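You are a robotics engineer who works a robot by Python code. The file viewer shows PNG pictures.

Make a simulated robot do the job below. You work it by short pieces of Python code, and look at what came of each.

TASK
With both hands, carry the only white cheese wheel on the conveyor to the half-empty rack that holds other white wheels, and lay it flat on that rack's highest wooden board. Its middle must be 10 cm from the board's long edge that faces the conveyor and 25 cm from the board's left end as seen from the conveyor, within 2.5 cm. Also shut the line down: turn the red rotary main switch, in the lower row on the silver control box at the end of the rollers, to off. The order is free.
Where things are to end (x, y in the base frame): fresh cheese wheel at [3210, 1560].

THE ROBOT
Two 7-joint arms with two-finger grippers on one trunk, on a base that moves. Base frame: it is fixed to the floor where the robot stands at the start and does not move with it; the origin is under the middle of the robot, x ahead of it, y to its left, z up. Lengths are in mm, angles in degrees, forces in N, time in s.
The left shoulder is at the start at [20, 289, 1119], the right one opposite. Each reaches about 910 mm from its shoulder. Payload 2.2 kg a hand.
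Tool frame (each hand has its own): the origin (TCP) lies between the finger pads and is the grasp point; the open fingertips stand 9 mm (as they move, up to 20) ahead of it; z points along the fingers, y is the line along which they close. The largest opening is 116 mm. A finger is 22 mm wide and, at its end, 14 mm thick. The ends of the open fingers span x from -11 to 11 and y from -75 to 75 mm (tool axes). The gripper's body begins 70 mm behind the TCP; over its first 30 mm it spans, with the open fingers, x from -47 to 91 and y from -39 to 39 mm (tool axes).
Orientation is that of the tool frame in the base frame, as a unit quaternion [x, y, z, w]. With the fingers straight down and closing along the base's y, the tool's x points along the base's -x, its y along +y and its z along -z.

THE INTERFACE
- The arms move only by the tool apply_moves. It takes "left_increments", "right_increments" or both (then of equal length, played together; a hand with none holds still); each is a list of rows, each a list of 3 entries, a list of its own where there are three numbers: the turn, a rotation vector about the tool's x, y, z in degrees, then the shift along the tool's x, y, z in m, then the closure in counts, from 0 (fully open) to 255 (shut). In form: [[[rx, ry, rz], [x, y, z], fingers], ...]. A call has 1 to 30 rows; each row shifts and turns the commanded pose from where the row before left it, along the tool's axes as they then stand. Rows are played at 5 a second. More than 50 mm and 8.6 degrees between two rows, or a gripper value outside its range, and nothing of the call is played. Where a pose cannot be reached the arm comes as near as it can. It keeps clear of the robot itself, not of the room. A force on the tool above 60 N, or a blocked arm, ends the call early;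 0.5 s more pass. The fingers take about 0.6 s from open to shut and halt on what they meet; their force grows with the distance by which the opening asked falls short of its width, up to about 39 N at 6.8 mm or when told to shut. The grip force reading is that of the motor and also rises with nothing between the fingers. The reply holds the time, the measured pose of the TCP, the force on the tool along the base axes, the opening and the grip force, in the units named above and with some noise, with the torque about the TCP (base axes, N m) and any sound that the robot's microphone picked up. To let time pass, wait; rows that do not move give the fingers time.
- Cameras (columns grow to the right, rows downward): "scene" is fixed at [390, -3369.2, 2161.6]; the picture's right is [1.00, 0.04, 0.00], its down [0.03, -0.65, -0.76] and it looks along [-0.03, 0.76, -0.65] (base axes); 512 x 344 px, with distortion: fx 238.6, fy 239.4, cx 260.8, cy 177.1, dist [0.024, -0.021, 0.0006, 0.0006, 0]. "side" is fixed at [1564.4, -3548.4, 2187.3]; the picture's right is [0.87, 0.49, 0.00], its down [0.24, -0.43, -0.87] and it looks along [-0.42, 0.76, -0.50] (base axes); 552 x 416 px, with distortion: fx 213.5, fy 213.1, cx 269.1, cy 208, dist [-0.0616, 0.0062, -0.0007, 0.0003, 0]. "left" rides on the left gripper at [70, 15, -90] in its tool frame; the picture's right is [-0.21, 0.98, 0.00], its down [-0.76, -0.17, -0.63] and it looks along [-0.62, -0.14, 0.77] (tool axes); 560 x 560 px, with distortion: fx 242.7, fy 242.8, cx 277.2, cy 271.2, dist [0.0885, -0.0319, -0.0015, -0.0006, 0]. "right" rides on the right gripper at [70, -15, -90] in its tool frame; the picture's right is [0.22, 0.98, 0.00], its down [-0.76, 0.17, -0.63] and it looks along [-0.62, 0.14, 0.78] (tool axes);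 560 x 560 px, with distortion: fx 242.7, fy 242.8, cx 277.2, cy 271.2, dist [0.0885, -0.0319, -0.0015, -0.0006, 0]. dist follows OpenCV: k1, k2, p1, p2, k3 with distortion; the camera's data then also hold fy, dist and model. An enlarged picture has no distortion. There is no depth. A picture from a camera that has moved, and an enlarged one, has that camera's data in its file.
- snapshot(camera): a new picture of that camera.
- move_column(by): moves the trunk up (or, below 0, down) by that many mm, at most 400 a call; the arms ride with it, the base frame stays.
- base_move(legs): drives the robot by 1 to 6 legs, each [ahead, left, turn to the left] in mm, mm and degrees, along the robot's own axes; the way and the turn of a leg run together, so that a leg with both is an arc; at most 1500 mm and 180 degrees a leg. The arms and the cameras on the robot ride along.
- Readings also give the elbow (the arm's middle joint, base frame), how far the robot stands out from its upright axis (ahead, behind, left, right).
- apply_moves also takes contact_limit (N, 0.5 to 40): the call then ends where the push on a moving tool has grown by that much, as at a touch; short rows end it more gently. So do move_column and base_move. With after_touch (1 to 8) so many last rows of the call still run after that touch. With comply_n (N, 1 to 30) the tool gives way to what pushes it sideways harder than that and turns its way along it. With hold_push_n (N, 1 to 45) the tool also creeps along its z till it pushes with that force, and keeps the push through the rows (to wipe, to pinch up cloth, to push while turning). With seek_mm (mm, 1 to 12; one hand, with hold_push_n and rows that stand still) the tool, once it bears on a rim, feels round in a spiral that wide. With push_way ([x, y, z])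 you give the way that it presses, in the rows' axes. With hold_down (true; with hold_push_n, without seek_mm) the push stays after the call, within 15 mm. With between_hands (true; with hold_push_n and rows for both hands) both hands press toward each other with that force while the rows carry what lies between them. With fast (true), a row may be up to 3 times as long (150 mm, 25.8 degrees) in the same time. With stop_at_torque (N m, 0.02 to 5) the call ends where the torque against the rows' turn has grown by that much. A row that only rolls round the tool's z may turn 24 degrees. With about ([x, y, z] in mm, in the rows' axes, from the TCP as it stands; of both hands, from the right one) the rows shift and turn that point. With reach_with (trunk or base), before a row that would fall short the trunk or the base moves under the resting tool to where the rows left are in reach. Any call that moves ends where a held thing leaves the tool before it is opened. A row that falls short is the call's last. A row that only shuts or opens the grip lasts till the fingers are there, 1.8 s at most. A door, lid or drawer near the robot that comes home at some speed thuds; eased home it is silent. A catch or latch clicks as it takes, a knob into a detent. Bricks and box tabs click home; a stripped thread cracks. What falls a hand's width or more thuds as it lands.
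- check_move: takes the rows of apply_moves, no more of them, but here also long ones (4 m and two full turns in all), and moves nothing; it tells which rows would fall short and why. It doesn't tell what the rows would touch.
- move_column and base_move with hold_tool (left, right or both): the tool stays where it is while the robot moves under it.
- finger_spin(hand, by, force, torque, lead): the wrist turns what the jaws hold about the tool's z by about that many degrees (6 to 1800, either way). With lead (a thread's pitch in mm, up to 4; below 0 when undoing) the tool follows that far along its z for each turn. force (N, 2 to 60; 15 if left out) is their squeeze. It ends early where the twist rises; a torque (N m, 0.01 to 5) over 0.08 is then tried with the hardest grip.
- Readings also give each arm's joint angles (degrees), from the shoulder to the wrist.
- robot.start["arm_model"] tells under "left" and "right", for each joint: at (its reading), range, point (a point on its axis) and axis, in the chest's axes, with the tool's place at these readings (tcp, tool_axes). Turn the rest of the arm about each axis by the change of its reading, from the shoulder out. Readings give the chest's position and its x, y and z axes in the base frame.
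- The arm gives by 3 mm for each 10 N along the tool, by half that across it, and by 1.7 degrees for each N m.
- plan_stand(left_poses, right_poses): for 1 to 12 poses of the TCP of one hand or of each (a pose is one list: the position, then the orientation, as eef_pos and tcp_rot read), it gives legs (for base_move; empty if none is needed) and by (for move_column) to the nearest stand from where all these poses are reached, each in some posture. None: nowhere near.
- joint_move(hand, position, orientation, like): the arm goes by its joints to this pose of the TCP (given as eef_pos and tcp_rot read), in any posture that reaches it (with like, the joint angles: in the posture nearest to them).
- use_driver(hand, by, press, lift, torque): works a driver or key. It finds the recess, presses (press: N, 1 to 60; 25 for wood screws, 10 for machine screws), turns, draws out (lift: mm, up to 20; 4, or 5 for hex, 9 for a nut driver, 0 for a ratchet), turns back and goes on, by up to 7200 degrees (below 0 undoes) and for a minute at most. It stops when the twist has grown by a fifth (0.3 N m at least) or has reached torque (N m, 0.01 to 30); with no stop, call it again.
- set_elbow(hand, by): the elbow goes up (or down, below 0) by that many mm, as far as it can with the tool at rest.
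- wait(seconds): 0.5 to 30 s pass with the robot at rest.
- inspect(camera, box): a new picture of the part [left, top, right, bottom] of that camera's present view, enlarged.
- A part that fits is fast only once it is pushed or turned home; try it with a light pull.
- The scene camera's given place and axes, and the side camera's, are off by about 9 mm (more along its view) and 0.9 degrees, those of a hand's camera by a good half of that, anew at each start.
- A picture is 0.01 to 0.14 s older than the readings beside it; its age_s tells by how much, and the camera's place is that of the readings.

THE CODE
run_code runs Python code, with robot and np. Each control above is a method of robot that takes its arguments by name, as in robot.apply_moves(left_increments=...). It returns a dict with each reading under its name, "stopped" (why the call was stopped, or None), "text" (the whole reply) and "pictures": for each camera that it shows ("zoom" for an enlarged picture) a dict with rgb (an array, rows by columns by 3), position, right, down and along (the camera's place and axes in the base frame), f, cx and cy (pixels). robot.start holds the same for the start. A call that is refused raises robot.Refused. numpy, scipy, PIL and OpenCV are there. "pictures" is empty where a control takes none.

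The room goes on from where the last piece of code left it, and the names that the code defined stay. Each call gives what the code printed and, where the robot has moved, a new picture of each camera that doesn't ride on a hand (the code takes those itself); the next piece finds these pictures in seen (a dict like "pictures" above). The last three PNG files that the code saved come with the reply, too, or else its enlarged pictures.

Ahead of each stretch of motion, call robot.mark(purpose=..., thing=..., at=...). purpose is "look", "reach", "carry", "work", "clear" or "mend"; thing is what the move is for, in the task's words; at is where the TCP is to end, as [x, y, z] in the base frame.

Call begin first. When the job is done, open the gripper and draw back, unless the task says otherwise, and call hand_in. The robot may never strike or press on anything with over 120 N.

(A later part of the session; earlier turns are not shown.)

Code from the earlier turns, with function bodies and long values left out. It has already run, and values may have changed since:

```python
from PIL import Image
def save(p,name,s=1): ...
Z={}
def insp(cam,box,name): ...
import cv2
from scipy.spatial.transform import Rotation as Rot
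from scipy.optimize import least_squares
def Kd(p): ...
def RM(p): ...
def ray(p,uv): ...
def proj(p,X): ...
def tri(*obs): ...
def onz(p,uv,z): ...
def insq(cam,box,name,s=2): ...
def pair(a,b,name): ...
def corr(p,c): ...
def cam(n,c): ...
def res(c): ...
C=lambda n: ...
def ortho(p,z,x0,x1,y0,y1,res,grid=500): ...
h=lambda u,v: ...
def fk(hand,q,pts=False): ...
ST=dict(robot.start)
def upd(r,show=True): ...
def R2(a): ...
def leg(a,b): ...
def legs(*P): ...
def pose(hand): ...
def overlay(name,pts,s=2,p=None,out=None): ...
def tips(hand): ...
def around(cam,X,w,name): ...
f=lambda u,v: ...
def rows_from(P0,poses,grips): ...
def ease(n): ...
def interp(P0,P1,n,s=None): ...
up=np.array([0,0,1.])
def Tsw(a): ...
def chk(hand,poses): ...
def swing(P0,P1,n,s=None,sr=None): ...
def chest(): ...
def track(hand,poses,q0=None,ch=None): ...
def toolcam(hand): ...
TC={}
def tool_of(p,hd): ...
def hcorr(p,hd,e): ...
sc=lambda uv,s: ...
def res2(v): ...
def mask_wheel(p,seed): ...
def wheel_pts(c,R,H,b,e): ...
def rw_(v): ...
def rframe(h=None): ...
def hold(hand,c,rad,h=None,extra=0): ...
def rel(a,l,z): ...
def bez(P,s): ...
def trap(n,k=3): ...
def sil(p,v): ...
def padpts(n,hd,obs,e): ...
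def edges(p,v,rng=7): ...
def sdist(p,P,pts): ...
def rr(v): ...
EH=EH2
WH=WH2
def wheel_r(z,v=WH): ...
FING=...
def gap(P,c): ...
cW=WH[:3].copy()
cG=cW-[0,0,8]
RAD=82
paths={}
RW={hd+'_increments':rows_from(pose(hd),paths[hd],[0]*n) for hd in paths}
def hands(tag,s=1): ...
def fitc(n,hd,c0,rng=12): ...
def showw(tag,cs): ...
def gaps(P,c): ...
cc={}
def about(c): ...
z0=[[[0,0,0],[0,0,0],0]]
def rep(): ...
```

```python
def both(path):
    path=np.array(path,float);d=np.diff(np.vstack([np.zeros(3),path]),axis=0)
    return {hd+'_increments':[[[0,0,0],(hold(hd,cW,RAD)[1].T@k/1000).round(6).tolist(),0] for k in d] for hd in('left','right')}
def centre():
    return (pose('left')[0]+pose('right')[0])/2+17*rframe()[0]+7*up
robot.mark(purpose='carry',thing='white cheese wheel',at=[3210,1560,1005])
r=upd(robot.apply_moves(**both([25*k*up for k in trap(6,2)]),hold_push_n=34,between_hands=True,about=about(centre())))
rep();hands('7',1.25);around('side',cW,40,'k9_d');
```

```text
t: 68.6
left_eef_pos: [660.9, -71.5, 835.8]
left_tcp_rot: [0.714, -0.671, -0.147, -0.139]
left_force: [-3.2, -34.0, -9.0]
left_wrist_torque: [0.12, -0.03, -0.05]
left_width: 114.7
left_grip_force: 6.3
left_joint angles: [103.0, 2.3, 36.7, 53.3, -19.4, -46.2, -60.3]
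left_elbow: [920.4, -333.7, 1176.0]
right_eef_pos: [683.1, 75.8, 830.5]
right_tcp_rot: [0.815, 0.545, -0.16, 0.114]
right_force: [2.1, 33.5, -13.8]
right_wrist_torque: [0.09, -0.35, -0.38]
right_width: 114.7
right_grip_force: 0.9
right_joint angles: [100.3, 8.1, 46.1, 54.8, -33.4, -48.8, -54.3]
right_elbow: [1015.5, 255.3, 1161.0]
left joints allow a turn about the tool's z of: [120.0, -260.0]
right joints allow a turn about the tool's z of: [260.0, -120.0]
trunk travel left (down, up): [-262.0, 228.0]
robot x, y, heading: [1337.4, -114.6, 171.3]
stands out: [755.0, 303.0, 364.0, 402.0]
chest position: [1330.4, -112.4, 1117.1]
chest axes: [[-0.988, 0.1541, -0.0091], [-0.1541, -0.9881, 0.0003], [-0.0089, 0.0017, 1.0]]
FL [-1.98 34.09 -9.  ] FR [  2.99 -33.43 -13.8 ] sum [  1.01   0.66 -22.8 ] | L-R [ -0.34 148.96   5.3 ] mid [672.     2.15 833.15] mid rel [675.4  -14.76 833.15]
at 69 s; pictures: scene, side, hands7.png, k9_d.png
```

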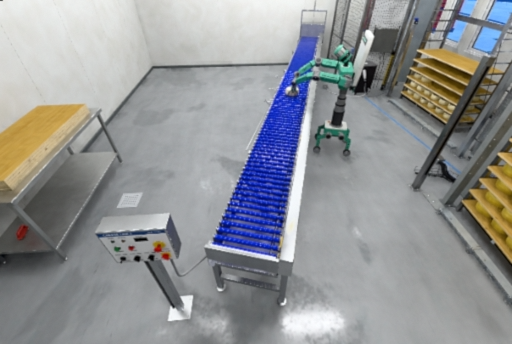

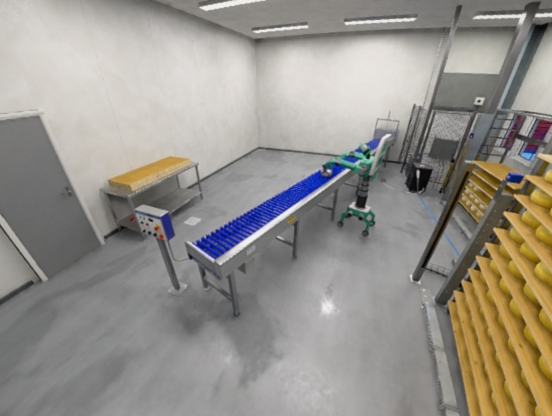

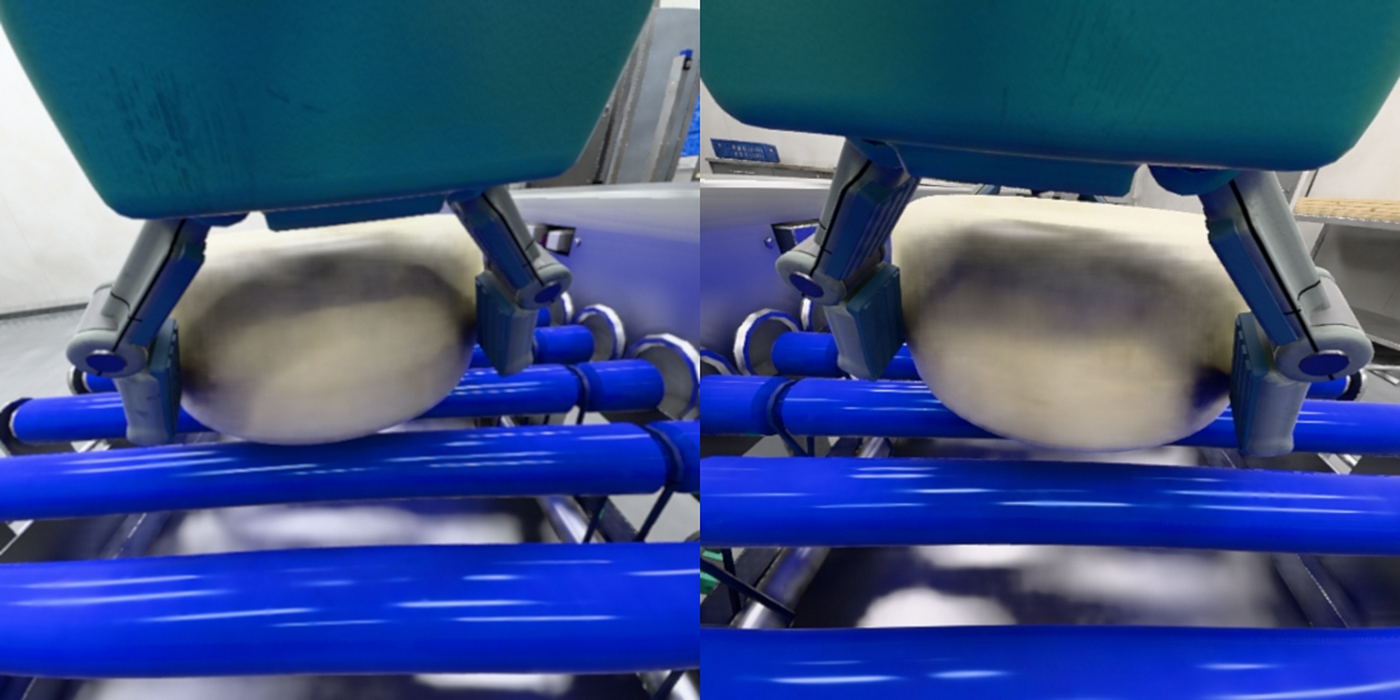

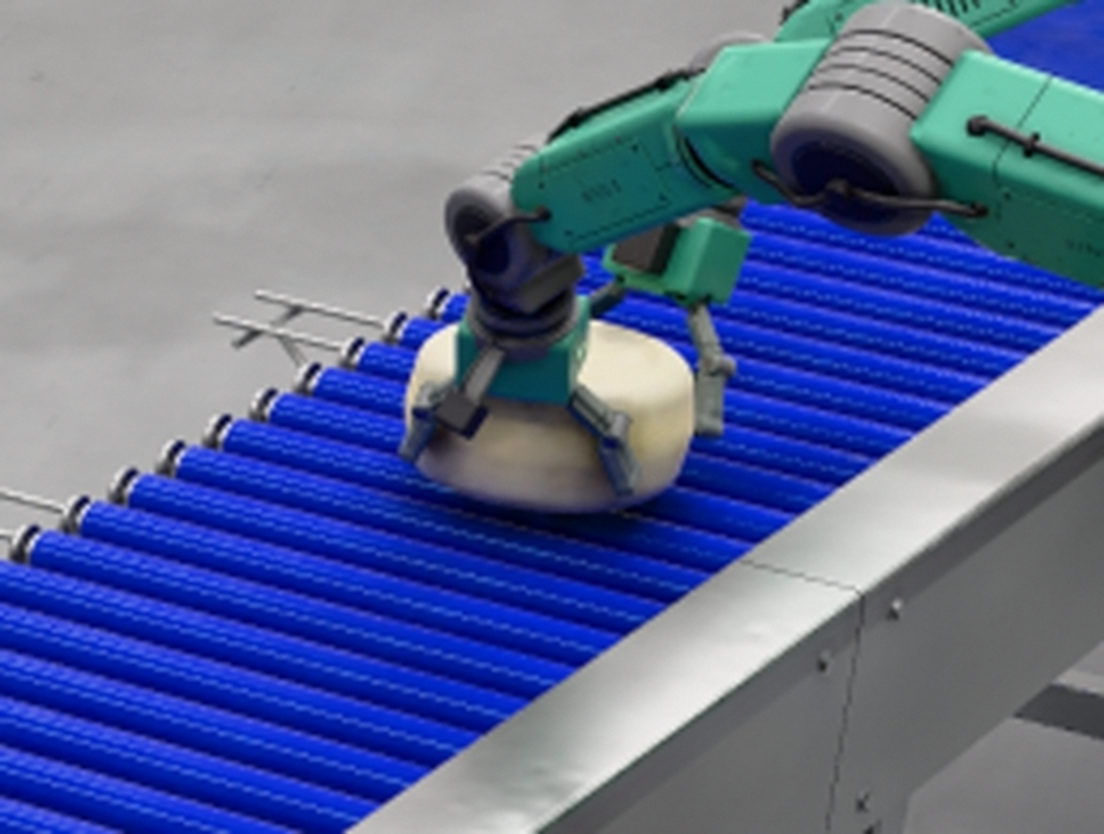

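```python
for hd in('left','right'):
    cp,cR=chest();X,T=fk(hd,ST[hd+'_joint angles']);Tn=hold(hd,cW,RAD)[1]
    print(hd,'fk',cp+cR@X,'read',pose(hd)[0],'pic',tool_of(Z[hd+'7'],hd)[0],'pic6',tool_of(Z[hd+'6'],hd)[0],'pic5',tool_of(Z[hd+'5'],hd)[0])
    B=np.array([*rframe(),up])
    for tag in '567': print('   rot err',tag,B@np.degrees(Rot.from_matrix(tool_of(Z[hd+tag],hd)[1]@Tn.T).as_rotvec()))
    print('   fk rot',B@np.degrees(Rot.from_matrix(cR@T@Tn.T).as_rotvec()))
    rs=robot.snapshot(camera=hd);p=rs['pictures'][hd];print('   now',tool_of(p,hd)[0],rs['text'][:200])
```

```text
left fk [663.17 -72.54 837.67] read [660.9 -71.5 835.8] pic [659.4  -73.28 834.91] pic6 [661.18 -76.2  815.08] pic5 [659.39 -88.93 814.36]
   rot err 5 [-0.01  0.02  0.07]
   rot err 6 [0.09 0.05 0.25]
   rot err 7 [0.58 0.25 0.3 ]
   fk rot [0.63 0.02 0.19]
   now [659.4  -73.28 834.91] taken
right fk [687.04  76.23 834.89] read [683.1  75.8 830.5] pic [684.04  74.98 833.24] pic6 [684.83  75.94 816.59] pic5 [690.54  89.12 817.1 ]
   rot err 5 [ 0.14  0.08 -0.35]
   rot err 6 [-0.59  0.12 -1.42]
   rot err 7 [-1.07  1.07 -1.52]
   fk rot [-1.18  0.86 -1.45]
   now [684.04  74.98 833.24] taken
at 69 s; pictures: none, as the robot has not moved
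```

```python
r=upd(robot.move_column(by=220))
rep();hands('8',1.25);around('side',centre(),40,'k10_d');
insq('scene',[400,38,460,78],'rack2_s');
```

```text
t: 71.9
left_eef_pos: [658.7, -73.2, 1053.6]
left_tcp_rot: [0.714, -0.67, -0.147, -0.139]
left_force: [-2.7, -35.5, -8.5]
left_wrist_torque: [0.13, -0.06, -0.06]
left_width: 114.7
left_grip_force: 6.0
left_joint angles: [103.1, 2.5, 36.7, 53.8, -19.6, -45.9, -60.1]
left_elbow: [922.1, -338.8, 1395.7]
right_eef_pos: [683.6, 75.3, 1050.7]
right_tcp_rot: [0.815, 0.545, -0.159, 0.114]
right_force: [2.3, 34.4, -13.7]
right_wrist_torque: [0.13, -0.39, -0.41]
right_width: 114.7
right_grip_force: 1.3
right_joint angles: [100.5, 8.0, 45.8, 55.2, -33.1, -48.4, -54.2]
right_elbow: [1011.0, 259.1, 1381.9]
trunk travel left (down, up): [-482.0, 8.0]
robot x, y, heading: [1337.6, -114.6, 171.3]
stands out: [756.0, 303.0, 365.0, 401.0]
chest position: [1327.7, -111.6, 1337.6]
chest axes: [[-0.988, 0.1541, -0.0094], [-0.1541, -0.9881, 0.0003], [-0.0093, 0.0017, 1.0]]
FL [-2.7 35.5 -8.5] FR [  2.93 -34.35 -13.7 ] sum [  0.23   1.15 -22.2 ] | L-R [  2.15 150.56   2.9 ] mid [ 671.15    1.05 1052.15] mid rel [ 676.28  -13.51 1052.15]
at 72 s; pictures: scene, side, hands8.png, k10_d.png, rack2_s.png
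```

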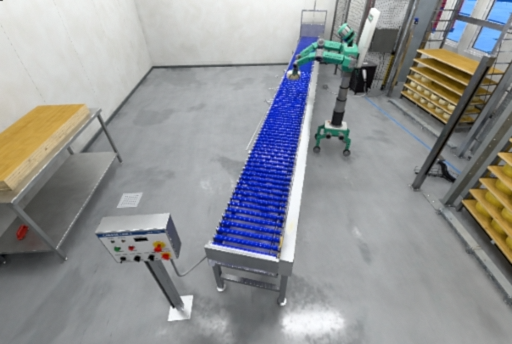

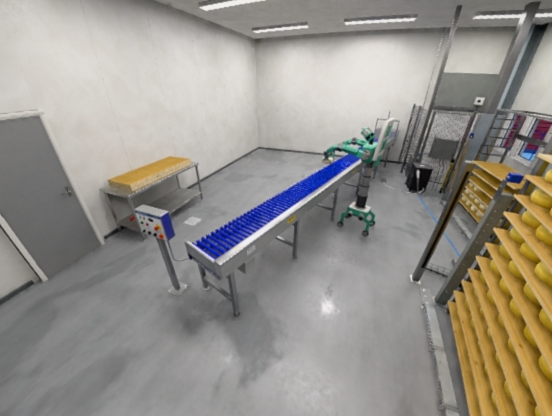

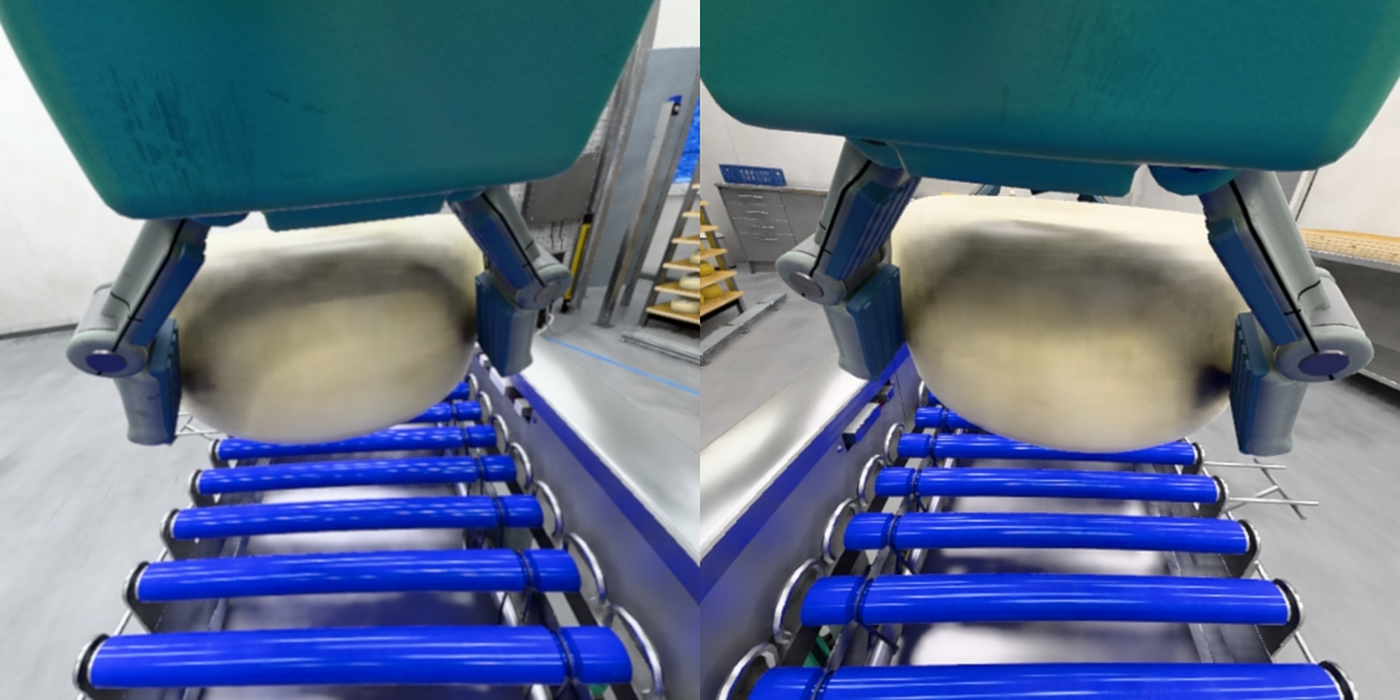

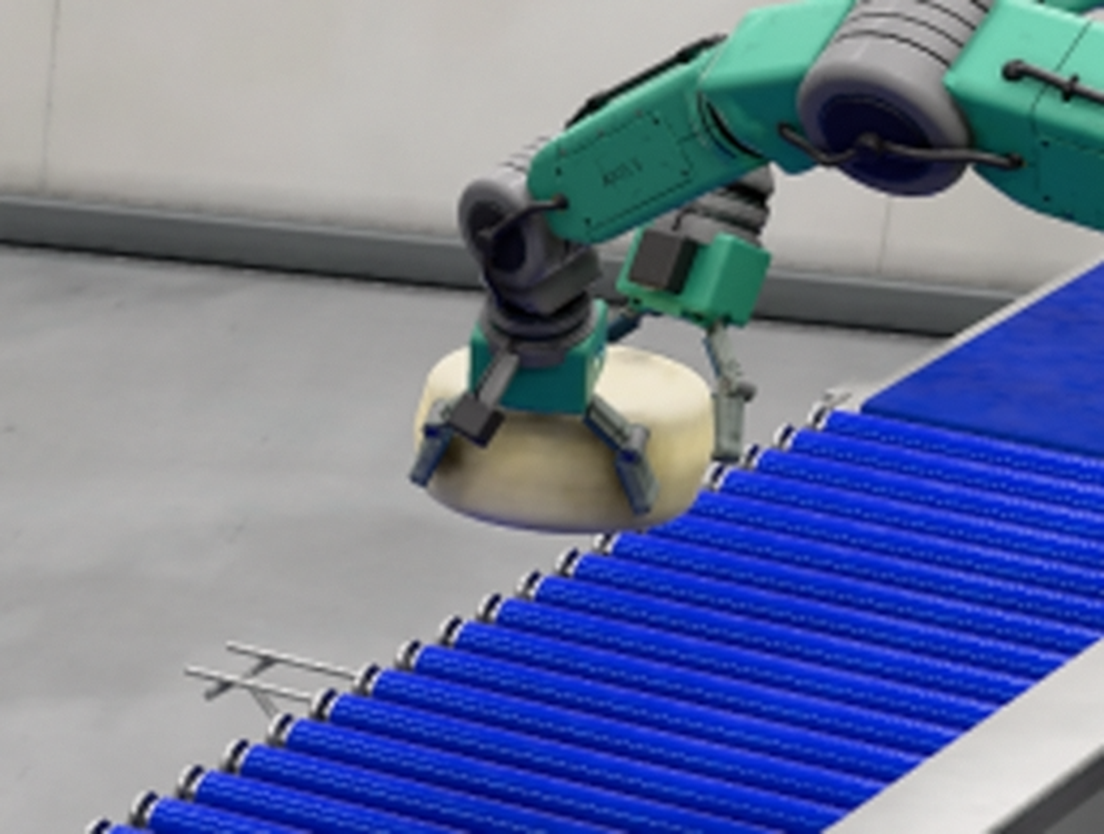

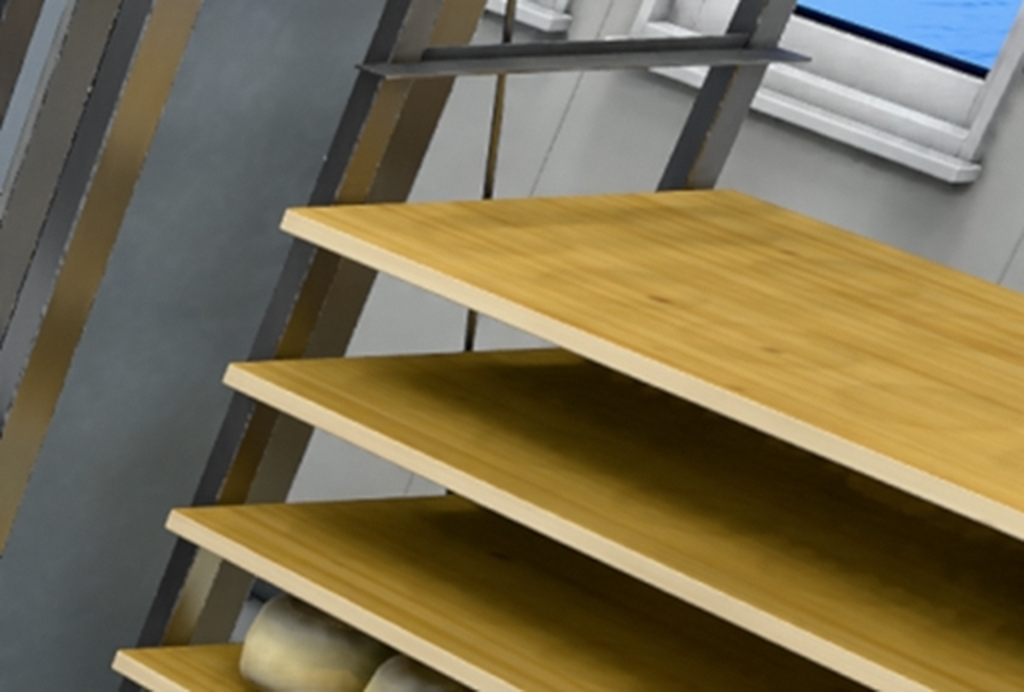

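```python
insq('side',[462,135,516,175],'rack2_d')
p=C('rack2_s')
for z in (968,974,980):
    FLc=onz(p,sc((288,208),2),z);BLc=onz(p,sc((729,190),2),z);FE=onz(p,sc((1023,512),2),z)
    eR=(FE-FLc)/np.linalg.norm(FE-FLc);nR=np.array([-eR[1],eR[0],0])
    print(z,FLc,'depth',np.linalg.norm(BLc-FLc),'head',np.degrees(np.arctan2(nR[1],nR[0])),np.degrees(np.arctan2(*(BLc-FLc)[1::-1])),'target',FLc+100*nR+250*eR)
z=974;FLc=onz(p,sc((288,208),2),z)
def onvert(p,uv,xy):
    o,v=ray(p,uv);t=(np.array(xy[:2])-o[:2])@v[:2]/(v[:2]@v[:2]);return o+t*v
print([onvert(p,sc(uv,2),FLc)[2].round(1) for uv in((288,208),(281,227),(231,364),(173,509),(118,650))])
rk=lambda X:np.array([(X-FLc)@nR,(X-FLc)@eR,X[2]])
for zl in(1110,1113,1116):
    print(zl,[rk(onz(p,sc(uv,2),zl)) for uv in((357,67),(387,77),(778,48),(811,59))])
b=C('bump_s')
print([rk(onz(b,sc(uv,2),0)) for uv in((228,179),(331,260),(448,351),(643,492),(308,158),(228,147),(255,146),(110,148))])
around('scene',centre()+80*up,44,'k10_s');
```

```text
968 [3087.4  1816.22  968.  ] depth 547.258048170141 head 11.235438815407996 11.166758771369633 target [3234.19 1590.49  968.  ]
974 [3073.9  1790.23  974.  ] depth 544.5158562422024 head 11.23543881540802 11.166758771369539 target [3220.69 1564.51  974.  ]
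980 [3060.4  1764.25  980.  ] depth 541.7736643142626 head 11.235438815408031 11.16675877136966 target [3207.19 1538.52  980.  ]
[np.float64(974.0), np.float64(954.6), np.float64(811.4), np.float64(652.6), np.float64(491.4)]
1110 [array([  32.88,  -19.4 , 1110.  ]), array([  35.68,   28.18, 1110.  ]), array([ 557.13,  -33.92, 1110.  ]), array([ 555.66,   19.28, 1110.  ])]
1113 [array([  22.45,   -6.44, 1113.  ]), array([  25.24,   41.01, 1113.  ]), array([ 545.22,  -20.92, 1113.  ]), array([ 543.75,   32.12, 1113.  ])]
1116 [array([  12.03,    6.51, 1116.  ]), array([  14.81,   53.83, 1116.  ]), array([ 533.3 ,   -7.92, 1116.  ]), array([ 531.84,   44.97, 1116.  ])]
[array([-287.81,   81.22,    0.  ]), array([-287.49,  653.31,    0.  ]), array([-283.76, 1192.37,    0.  ]), array([-246.65, 1871.13,    0.  ]), array([ 61.51, -33.84,   0.  ]), array([-152.98, -155.  ,    0.  ]), array([ -58.95, -149.66,    0.  ]), array([-548.32, -204.08,    0.  ])]
at 72 s; pictures: rack2_d.png, k10_s.png
```

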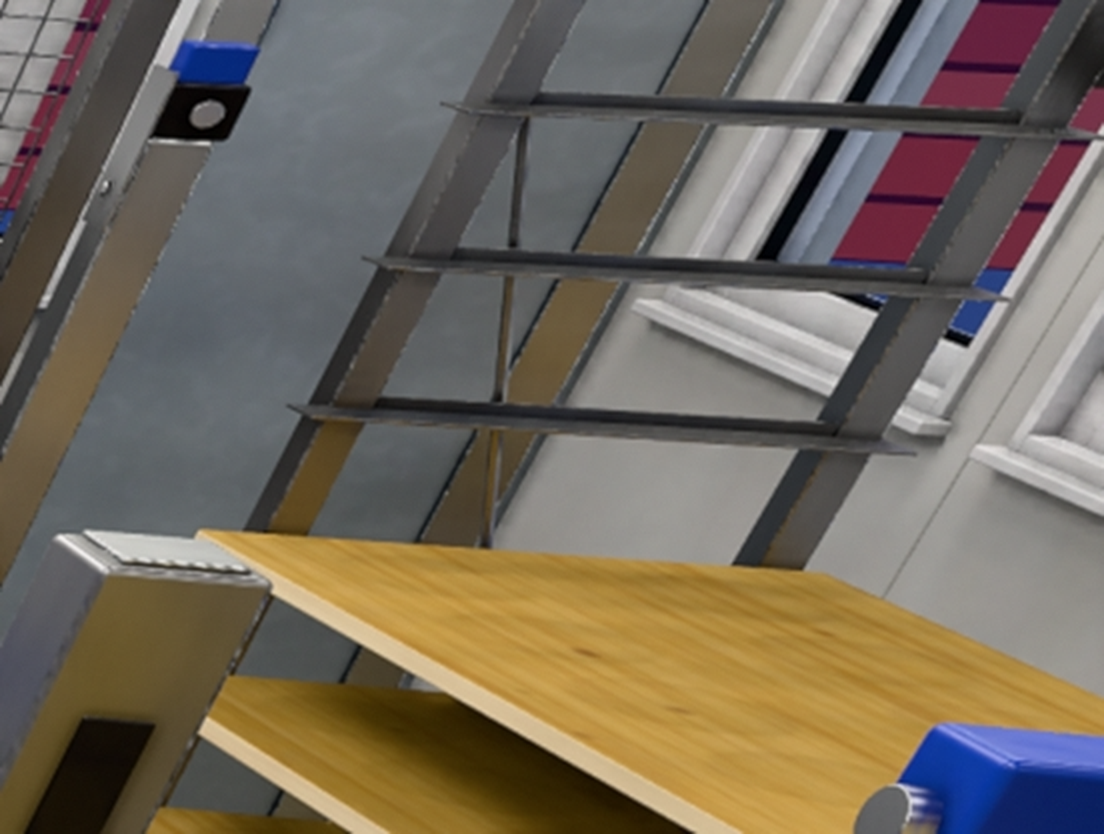

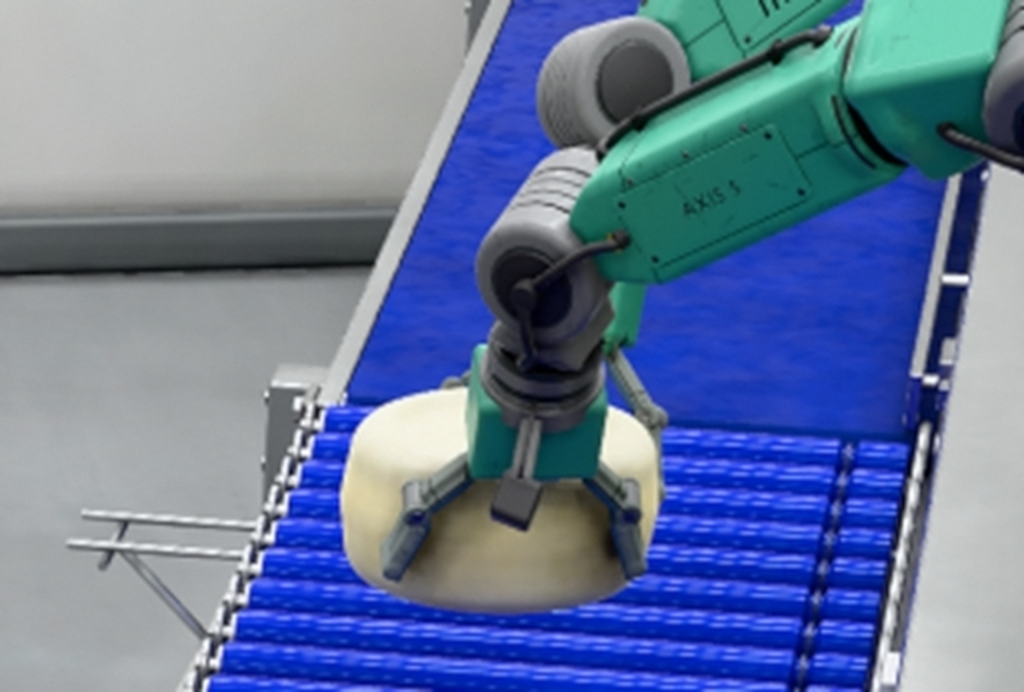

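```python
def boxpts(c,A,hs,n=5):
    g=np.stack(np.meshgrid(*[np.linspace(-h_,h_,max(3,int(2*h_/8)+1)) for h_ in hs]),-1).reshape(-1,3)
    g=g[(np.abs(np.abs(g)-hs)<1e-6).sum(1)>=2];return c+g@np.array(A)
def armpts(hd,q=None,ch=None):
    cp,cR=ch or chest();q=ST[hd+'_joint angles'] if q is None else q
    X,T,P=fk(hd,q,True);X=cp+cR@X;T=cR@T;P=cp+P@cR.T
    a=(P[5]-P[4])/np.linalg.norm(P[5]-P[4]);j=np.cross(a,T[:,2]);j/=np.linalg.norm(j);k=np.cross(a,j)
    fore=boxpts(P[5]-120*a,[a,j,k],np.array([80,32,32.]))
    an=np.linspace(0,2*np.pi,24);wr=np.array([P[5]+s_*j+33*(np.cos(t)*a+np.sin(t)*k) for s_ in(-43,0,43) for t in an]+[P[5]+55*j,P[5]-55*j])
    c,M=TC[hd];cam_=boxpts(X+T@(c-14*M[2]),M@T.T,np.array([15,15,15.]))
    body=boxpts(X+T@[0,0,-100],T.T,np.array([28,39,30.]))
    return dict(fore=fore,wrist=wr,cam=cam_,body=body)
A=armpts('left');allp=np.vstack(list(A.values()));overlay('k10_s',allp);overlay('k10_d',allp)
hR=11.2;nR,lR=rframe(hR);eR=-lR;TG=np.array([3210,1560,0.]);ZB=974;FLc=TG-100*nR-250*eR+ZB*up
f_,l_=rframe();c0=centre()
REL={k:np.stack([(v-c0)@f_,-(v-c0)@l_,v[:,2]-c0[2]],1) for k,v in A.items()}
OB={'ledge1':([15,-8,1111],[535,43,1116]),'ledge2':([15,-8,1271],[535,43,1277]),'upright':([40,-45,0],[90,-3,2000])}
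def clear(dn,de,dz):
    o={}
    for k,v in REL.items():
        Q=v+[100+dn,250+de,ZB+39+dz]
        o[k]=min((round(float(np.linalg.norm(np.maximum(0,np.maximum(np.array(lo)-Q,Q-np.array(hi))),axis=1).min())),n) for n,(lo,hi) in OB.items())
    return o
for a in((0,0,0),(0,0,10),(0,0,20),(0,0,46),(-20,30,20),(-20,30,46),(-20,45,46),(-15,-20,0),(-40,-22,0),(-70,-22,0)):print(a,clear(*a))
WR=np.array([693,-13.5]);standR=TG+35*eR-20*nR-WR[0]*nR-WR[1]*lR;preR=standR-300*nR;print(standR,preR)
def sim(lg):
    x=np.array(ST['robot x, y, heading'],float);out=[]
    for a,l,t in lg:
        for i in range(40): x=x+np.r_[R2(x[2]+t/80)@np.array([a,l])/40,t/40];out.append(x)
    return np.array(out)
lg=legs((1820,110,105),(preR[0],preR[1],hR));print(lg);tr=sim(lg)
cor=np.array([[x[:2]+R2(x[2])@np.array(c) for c in((280,205),(280,-205),(-280,205),(-280,-205))] for x in tr]).reshape(-1,2)
print('base to conveyor edge',((cor-[926,-304])@[.9866,-.1633]).min(),'max y',cor[:,1].max())
hp=np.array([[x[:2]+R2(x[2])@np.array(c) for c in((790,0),(700,210),(400,370))] for x in tr]).reshape(-1,2);print('hands to post',np.linalg.norm(hp-[2910,1930],axis=1).min(),hp[:,1].max())
```

```text
(0, 0, 0) {'fore': (3, 'ledge2'), 'wrist': (45, 'upright'), 'cam': (21, 'ledge1'), 'body': (49, 'ledge1')}
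(0, 0, 10) {'fore': (0, 'ledge2'), 'wrist': (43, 'ledge2'), 'cam': (15, 'ledge1'), 'body': (51, 'ledge1')}
(0, 0, 20) {'fore': (0, 'ledge2'), 'wrist': (33, 'ledge2'), 'cam': (10, 'ledge1'), 'body': (54, 'ledge1')}
(0, 0, 46) {'fore': (3, 'ledge2'), 'wrist': (8, 'ledge2'), 'cam': (0, 'ledge1'), 'body': (64, 'ledge1')}
(-20, 30, 20) {'fore': (13, 'ledge2'), 'wrist': (46, 'ledge2'), 'cam': (37, 'ledge1'), 'body': (82, 'ledge1')}
(-20, 30, 46) {'fore': (27, 'ledge2'), 'wrist': (32, 'ledge2'), 'cam': (29, 'ledge1'), 'body': (92, 'ledge1')}
(-20, 45, 46) {'fore': (38, 'ledge2'), 'wrist': (46, 'ledge2'), 'cam': (44, 'ledge1'), 'body': (106, 'ledge1')}
(-15, -20, 0) {'fore': (11, 'ledge2'), 'wrist': (25, 'upright'), 'cam': (17, 'ledge1'), 'body': (29, 'ledge1')}
(-40, -22, 0) {'fore': (24, 'ledge2'), 'wrist': (26, 'upright'), 'cam': (17, 'ledge1'), 'body': (27, 'ledge1')}
(-70, -22, 0) {'fore': (40, 'ledge2'), 'wrist': (37, 'upright'), 'cam': (17, 'ledge1'), 'body': (27, 'ledge1')}
[2514.76 1400.42    0.  ] [2220.47 1342.15    0.  ]
[[-221.6, -517.5, -66.3], [1409.9, 348.8, -93.8]]
base to conveyor edge 97.32588872860302 max y 1597.69031630479
hands to post 249.6797769510394 1782.8560390838034
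at 72 s; pictures: k10_s.png, k10_d.png
```

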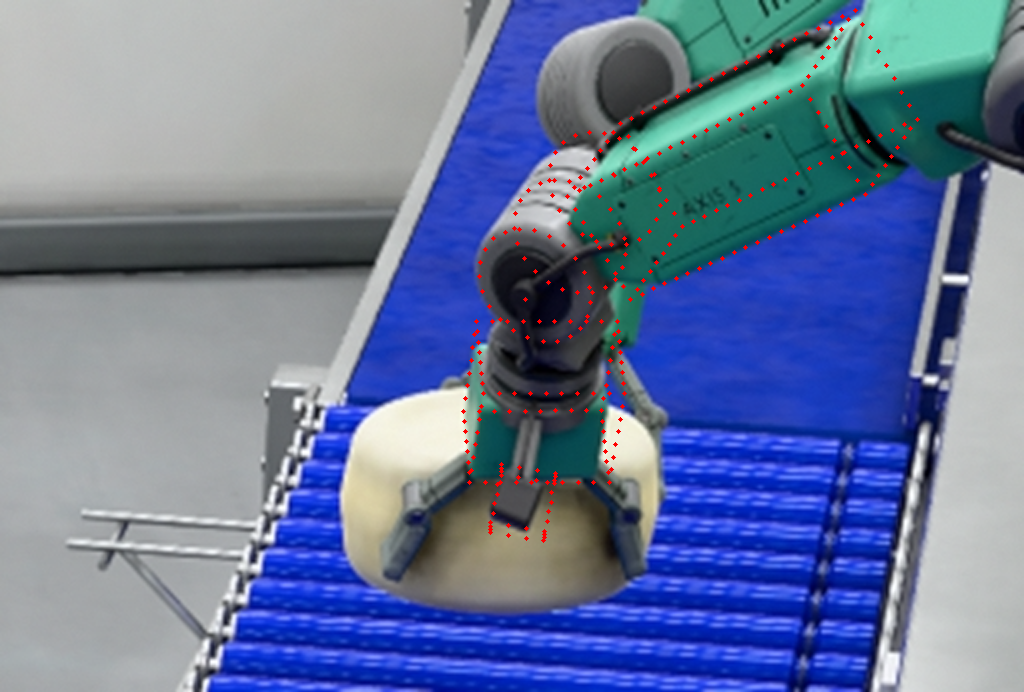

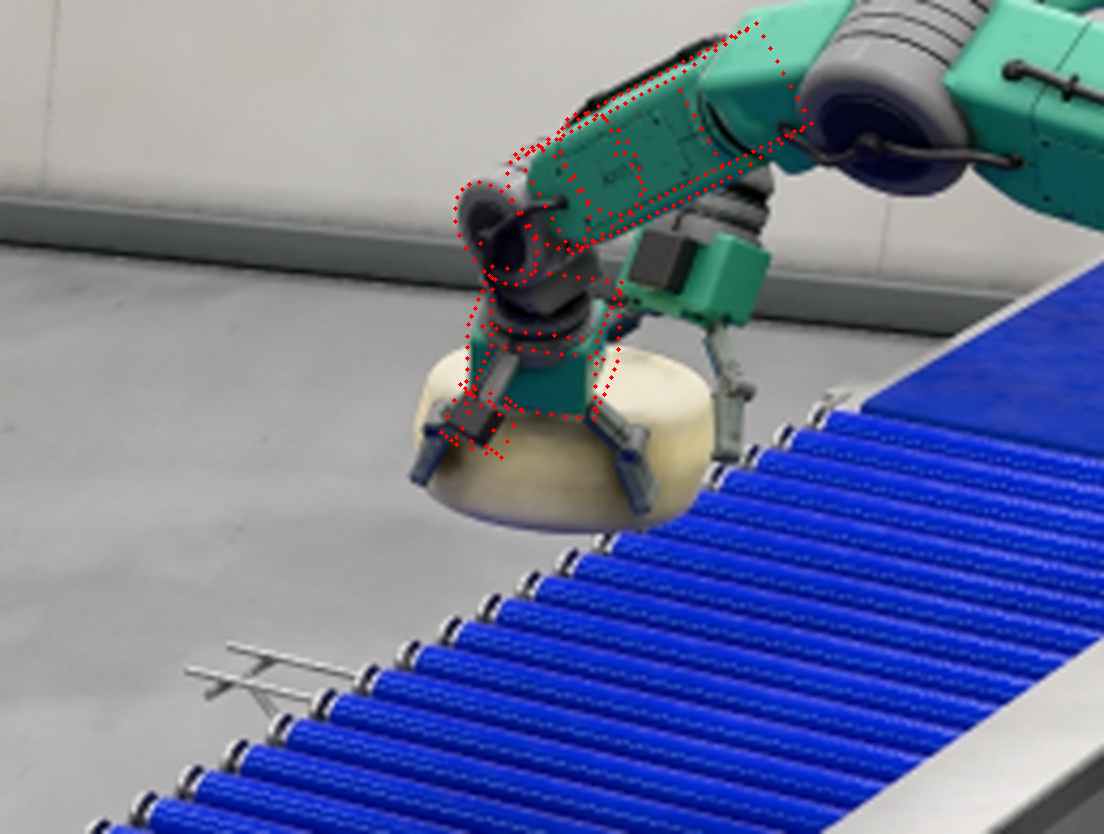

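```python
def boxpts(c,A,hs,n=5):
    g=np.stack(np.meshgrid(*[np.linspace(-h_,h_,max(3,int(2*h_/5)+1)) for h_ in hs]),-1).reshape(-1,3)
    g=g[(np.abs(np.abs(g)-hs)<1e-6).sum(1)>=1];return c+g@np.array(A)
def relarm(da,dl,dz):
    f_,l_=rframe();d=da*f_+dl*l_+dz*up;cp,cR=chest();out={}
    for hd in('left','right'):
        X,T=fk(hd,ST[hd+'_joint angles']);P=(cp+cR@X,cR@T)
        out[hd]=track(hd,[(P[0]+d*k,P[1]) for k in(.33,.66,1)])[-1]
    A=armpts('left',out['left'][:7]);c0=centre()+d
    return {k:np.stack([(v-c0)@f_,(v-c0)@l_,v[:,2]-c0[2]],1) for k,v in A.items()},(out['left'][3].round(),out['right'][3].round(),out['right'][7].round(1))
def clear(REL,yaw,dn,de,dz):
    o={}
    for k,v in REL.items():
        if k=='body':continue
        xy=v[:,:2]@R2(yaw).T;Q=np.stack([xy[:,0],-xy[:,1],v[:,2]],1)+[100+dn,250+de,ZB+39+dz]
        o[k]=min((round(float(np.linalg.norm(np.maximum(0,np.maximum(np.array(lo)-Q,Q-np.array(hi))),axis=1).min())),n) for n,(lo,hi) in OB.items())
    return o
for yaw in(0,8,12):
    for d in((20,20,-20),(20,20,-46)):
        RL,el=relarm(*d);rail=(693+d[0]-274)*np.cos(np.radians(yaw))-(200-13.5+d[1])*np.sin(np.radians(yaw))
        print(yaw,d,el,'rail margin',round(rail-370),clear(RL,yaw,0,0,0),'| out',clear(RL,yaw,-12,-18,0))
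RL0,_=relarm(0,0,0)
for yaw in (8,12):
    for a in((-16,23,20),(-16,23,46),(-16,13,46),(-8,15,20)): print(yaw,a,clear(RL0,yaw,*a))
f_,l_=rframe()
for d in((20,20,-20),(25,25,-25),(20,20,-50),(30,30,-50)): print(d,robot.check_move(**both([d[0]*f_+d[1]*l_+d[2]*up]))['text'])
```

```text
0 (20, 20, -20) (np.float64(45.0), np.float64(42.0), np.float64(0.0)) rail margin 69 {'fore': (6, 'ledge2'), 'wrist': (45, 'upright'), 'cam': (21, 'ledge1')} | out {'fore': (10, 'ledge2'), 'wrist': (27, 'upright'), 'cam': (17, 'ledge1')}
0 (20, 20, -46) (np.float64(42.0), np.float64(39.0), np.float64(0.0)) rail margin 69 {'fore': (5, 'ledge2'), 'wrist': (45, 'upright'), 'cam': (21, 'ledge1')} | out {'fore': (9, 'ledge2'), 'wrist': (27, 'upright'), 'cam': (17, 'ledge1')}
8 (20, 20, -20) (np.float64(45.0), np.float64(42.0), np.float64(0.0)) rail margin 36 {'fore': (24, 'ledge2'), 'wrist': (50, 'ledge1'), 'cam': (24, 'ledge1')} | out {'fore': (26, 'ledge2'), 'wrist': (35, 'upright'), 'cam': (17, 'ledge1')}
8 (20, 20, -46) (np.float64(42.0), np.float64(39.0), np.float64(0.0)) rail margin 36 {'fore': (24, 'ledge2'), 'wrist': (50, 'ledge1'), 'cam': (24, 'ledge1')} | out {'fore': (26, 'ledge2'), 'wrist': (35, 'upright'), 'cam': (17, 'ledge1')}
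12 (20, 20, -20) (np.float64(45.0), np.float64(42.0), np.float64(0.0)) rail margin 16 {'fore': (33, 'ledge2'), 'wrist': (53, 'ledge1'), 'cam': (26, 'ledge1')} | out {'fore': (34, 'ledge2'), 'wrist': (41, 'upright'), 'cam': (17, 'ledge1')}
12 (20, 20, -46) (np.float64(42.0), np.float64(39.0), np.float64(0.0)) rail margin 16 {'fore': (33, 'ledge2'), 'wrist': (53, 'ledge1'), 'cam': (26, 'ledge1')} | out {'fore': (34, 'ledge2'), 'wrist': (41, 'upright'), 'cam': (17, 'ledge1')}
8 (-16, 23, 20) {'fore': (29, 'ledge2'), 'wrist': (45, 'ledge2'), 'cam': (33, 'ledge1')}
8 (-16, 23, 46) {'fore': (31, 'ledge2'), 'wrist': (31, 'ledge2'), 'cam': (25, 'ledge1')}
8 (-16, 13, 46) {'fore': (22, 'ledge2'), 'wrist': (21, 'ledge2'), 'cam': (15, 'ledge1')}
8 (-8, 15, 20) {'fore': (18, 'ledge2'), 'wrist': (40, 'ledge2'), 'cam': (26, 'ledge1')}
12 (-16, 23, 20) {'fore': (40, 'ledge2'), 'wrist': (48, 'ledge2'), 'cam': (36, 'ledge1')}
12 (-16, 23, 46) {'fore': (39, 'ledge2'), 'wrist': (35, 'ledge2'), 'cam': (29, 'ledge1')}
12 (-16, 13, 46) {'fore': (30, 'ledge2'), 'wrist': (26, 'ledge2'), 'cam': (19, 'ledge1')}
12 (-8, 15, 20) {'fore': (30, 'ledge2'), 'wrist': (43, 'ledge2'), 'cam': (29, 'ledge1')}
(20, 20, -20) every row is in reach
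(25, 25, -25) every row is in reach
(20, 20, -50) every row is in reach
(30, 30, -50) every row is in reach
at 72 s; pictures: scene, side
```

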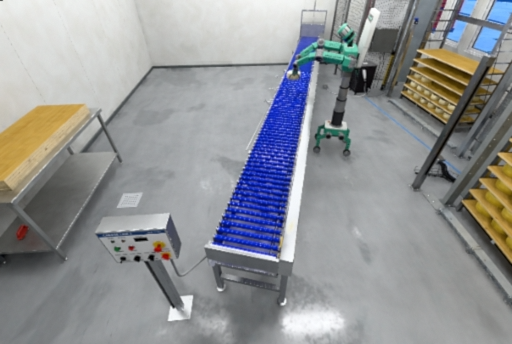

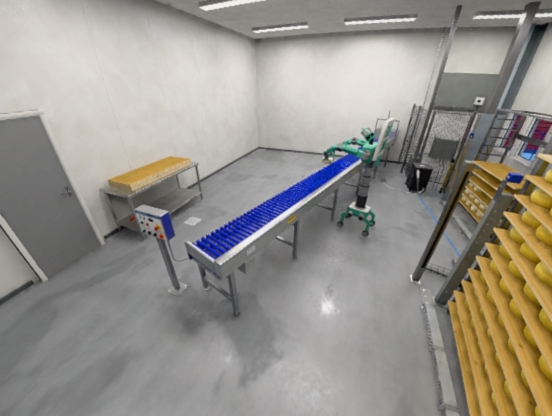

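```python
YAW=8;hS=hR+YAW;fS,lSS=rframe(hS)
standR=TG-(WR[0]+25)*fS-(WR[1]+25)*lSS;preR=standR-280*fS;print(standR,preR)
lg=legs((1800,100,108),(preR[0],preR[1],hS));print(lg);tr=sim(lg)
cor=np.array([[x[:2]+R2(x[2])@np.array(c) for c in((280,205),(280,-205),(-280,205),(-280,-205))] for x in tr]).reshape(-1,2)
hp=np.array([[x[:2]+R2(x[2])@np.array(c) for c in((790,0),(700,210),(700,-230),(400,370))] for x in tr]).reshape(-1,2)
a,b,c=((cor-[926,-304])@[.9866,-.1633]).min(),np.linalg.norm(hp-[2910,1930],axis=1).min(),((hp-FLc[:2])@nR[:2]).max();print(a,b,c)
assert a>80 and b>200 and c<-80
robot.mark(purpose='carry',thing='white cheese wheel',at=[3210,1560,1005])
r=upd(robot.base_move(legs=lg));rep()
hands('9',1.25);around('side',centre(),54,'k11_d');around('scene',centre()+100*fS,64,'k11_s');
```

```text
[2535.72 1313.01    0.  ] [2271.29 1220.93    0.  ]
[[-224.7, -487.3, -63.3], [1344.1, 84.5, -88.8]]
97.65612423890039 284.36714741811005 -104.39313808667701
t: 123.8
left_eef_pos: [2906.6, 1476.1, 1054.4]
left_tcp_rot: [0.486, 0.85, -0.101, 0.175]
left_force: [-13.3, 31.0, -7.7]
left_wrist_torque: [-0.15, -0.03, 0.02]
left_width: 114.7
left_grip_force: 6.2
left_joint angles: [103.3, 2.5, 36.7, 54.0, -19.6, -45.8, -59.9]
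left_elbow: [2550.1, 1594.5, 1398.0]
right_eef_pos: [2952.7, 1336.3, 1051.7]
right_tcp_rot: [0.721, -0.665, -0.149, -0.128]
right_force: [12.3, -31.5, -14.4]
right_wrist_torque: [-0.29, 0.26, -0.42]
right_width: 114.7
right_grip_force: 0.9
right_joint angles: [100.6, 8.1, 45.8, 55.2, -33.1, -48.5, -54.2]
right_elbow: [2742.8, 1024.3, 1385.0]
trunk travel left (down, up): [-482.0, 8.0]
robot x, y, heading: [2282.6, 1207.5, 17.8]
stands out: [755.0, 304.0, 365.0, 401.0]
chest position: [2291.0, 1210.3, 1337.9]
chest axes: [[0.9507, 0.31, -0.0093], [-0.31, 0.9507, 0.0001], [0.0089, 0.0028, 1.0]]
cut short: leg 1, 2
FL [-3.19 33.58 -7.7 ] FR [  2.08 -33.75 -14.4 ] sum [ -1.1   -0.17 -22.1 ] | L-R [ -1.16 147.2    2.7 ] mid [2929.65 1406.2  1053.05] mid rel [ 676.82   -8.61 1053.05]
at 124 s; pictures: scene, side, hands9.png, k11_d.png, k11_s.png
```

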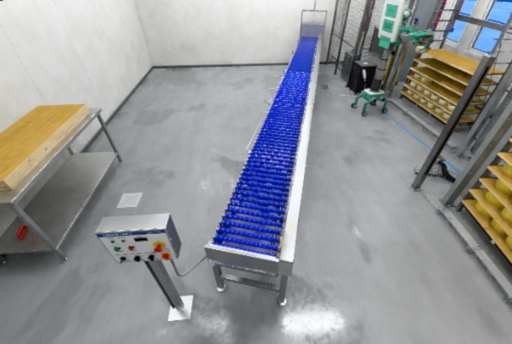

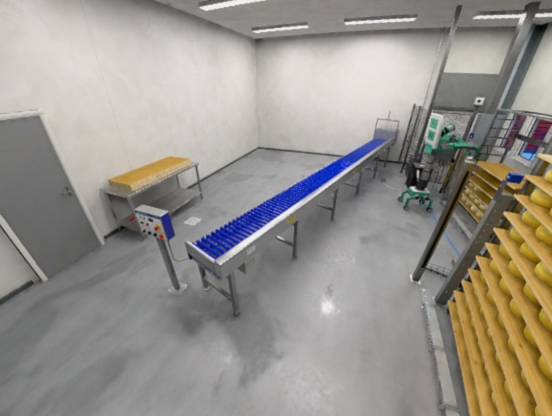

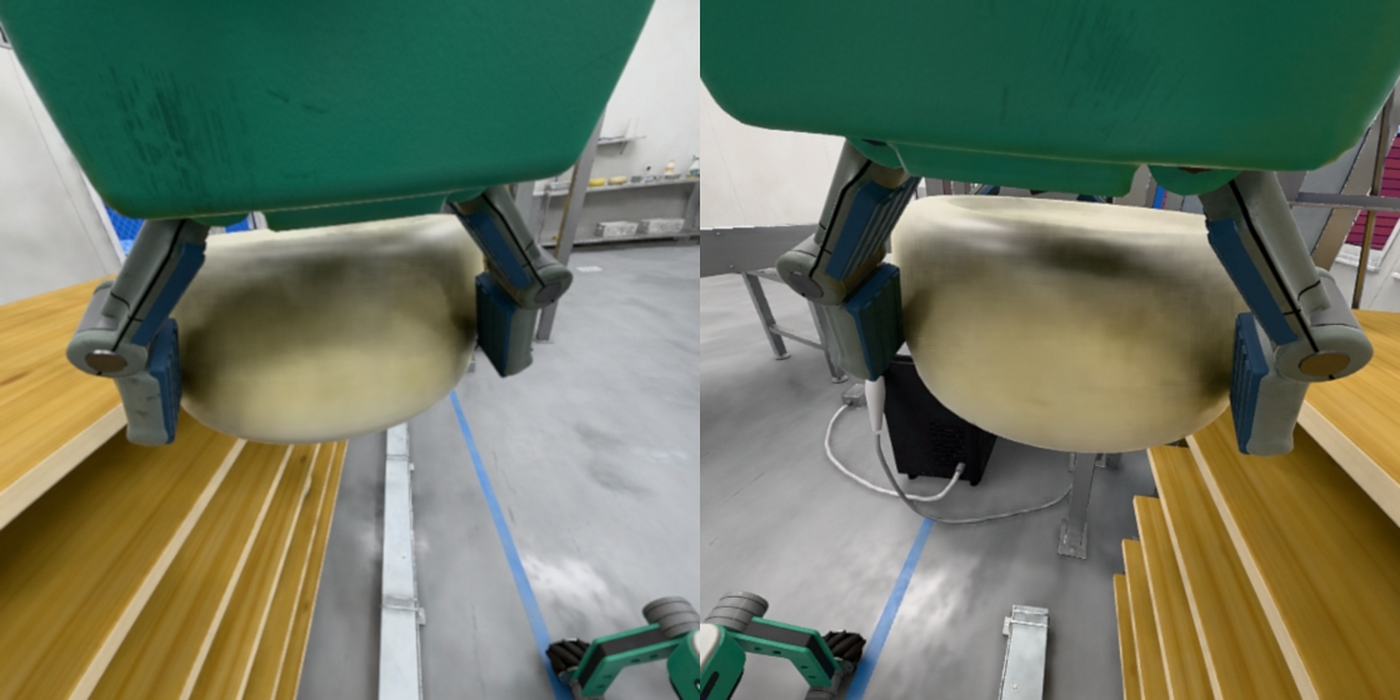

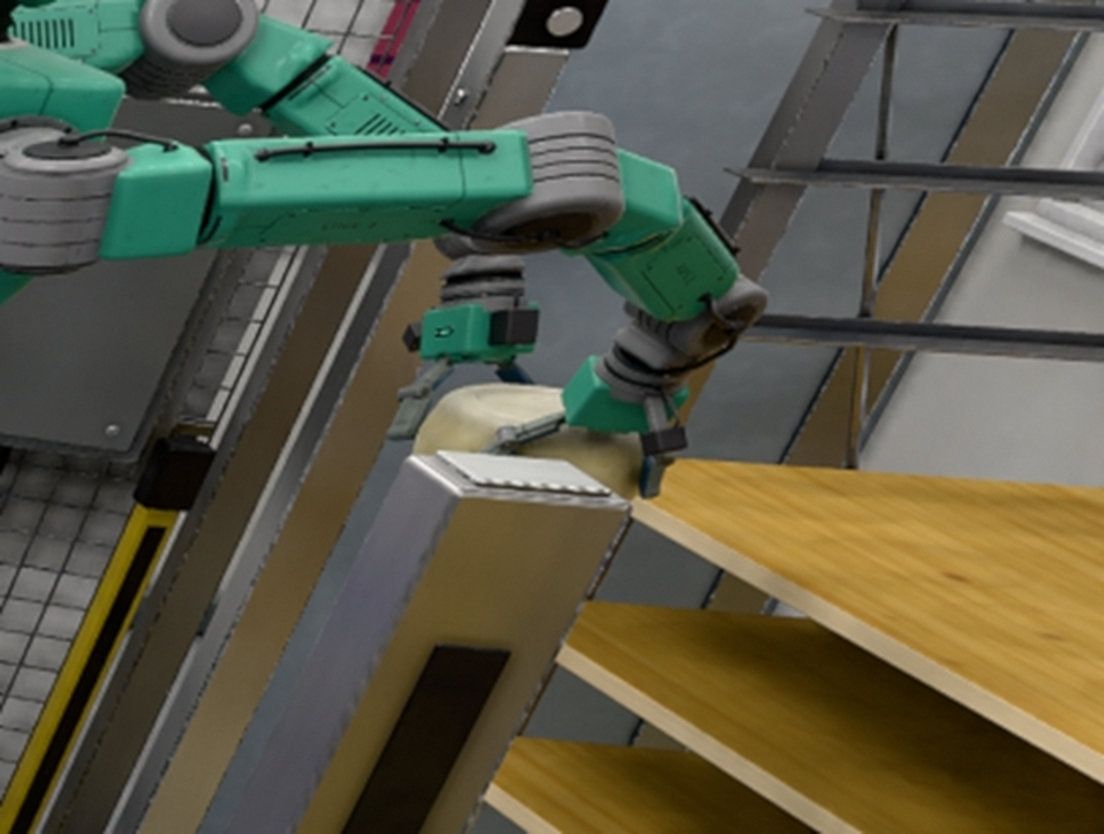

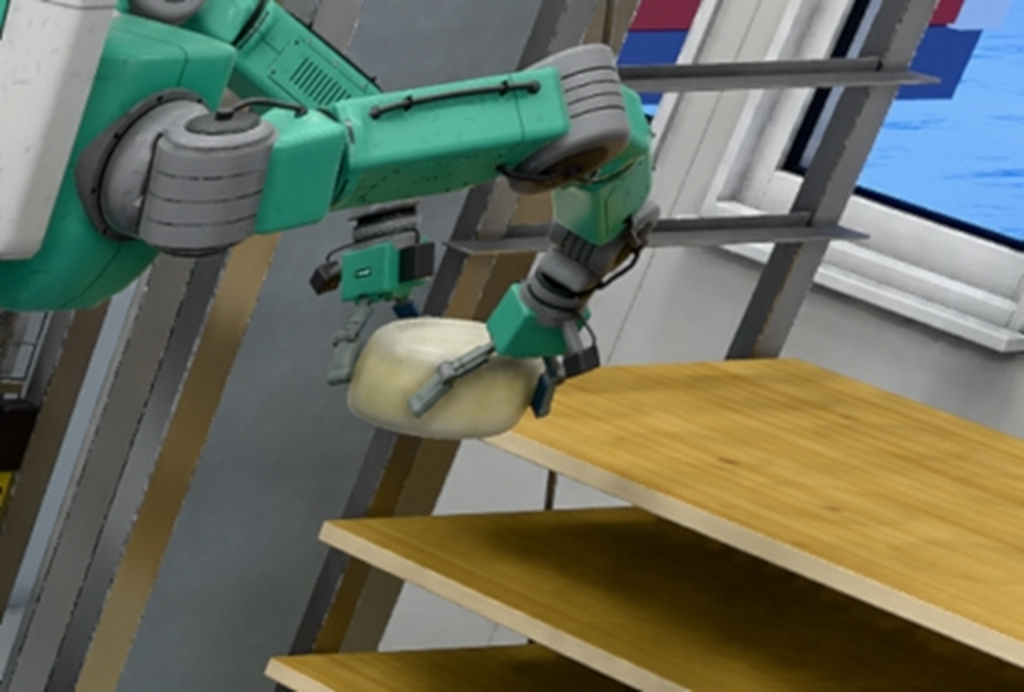

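```python
insq('right',[0,0,330,330],'rk_r');insq('left',[200,0,560,360],'rk_l')
overlay('k11_s',np.vstack([pose(hd)[0]+np.array([[sx*11,sy*y,10] for sx in(-1,1) for sy in(-1,1) for y in(62,75)])@pose(hd)[1].T for hd in('left','right')]))
```

```text
at 124 s; pictures: rk_r.png, rk_l.png, k11_s.png
```

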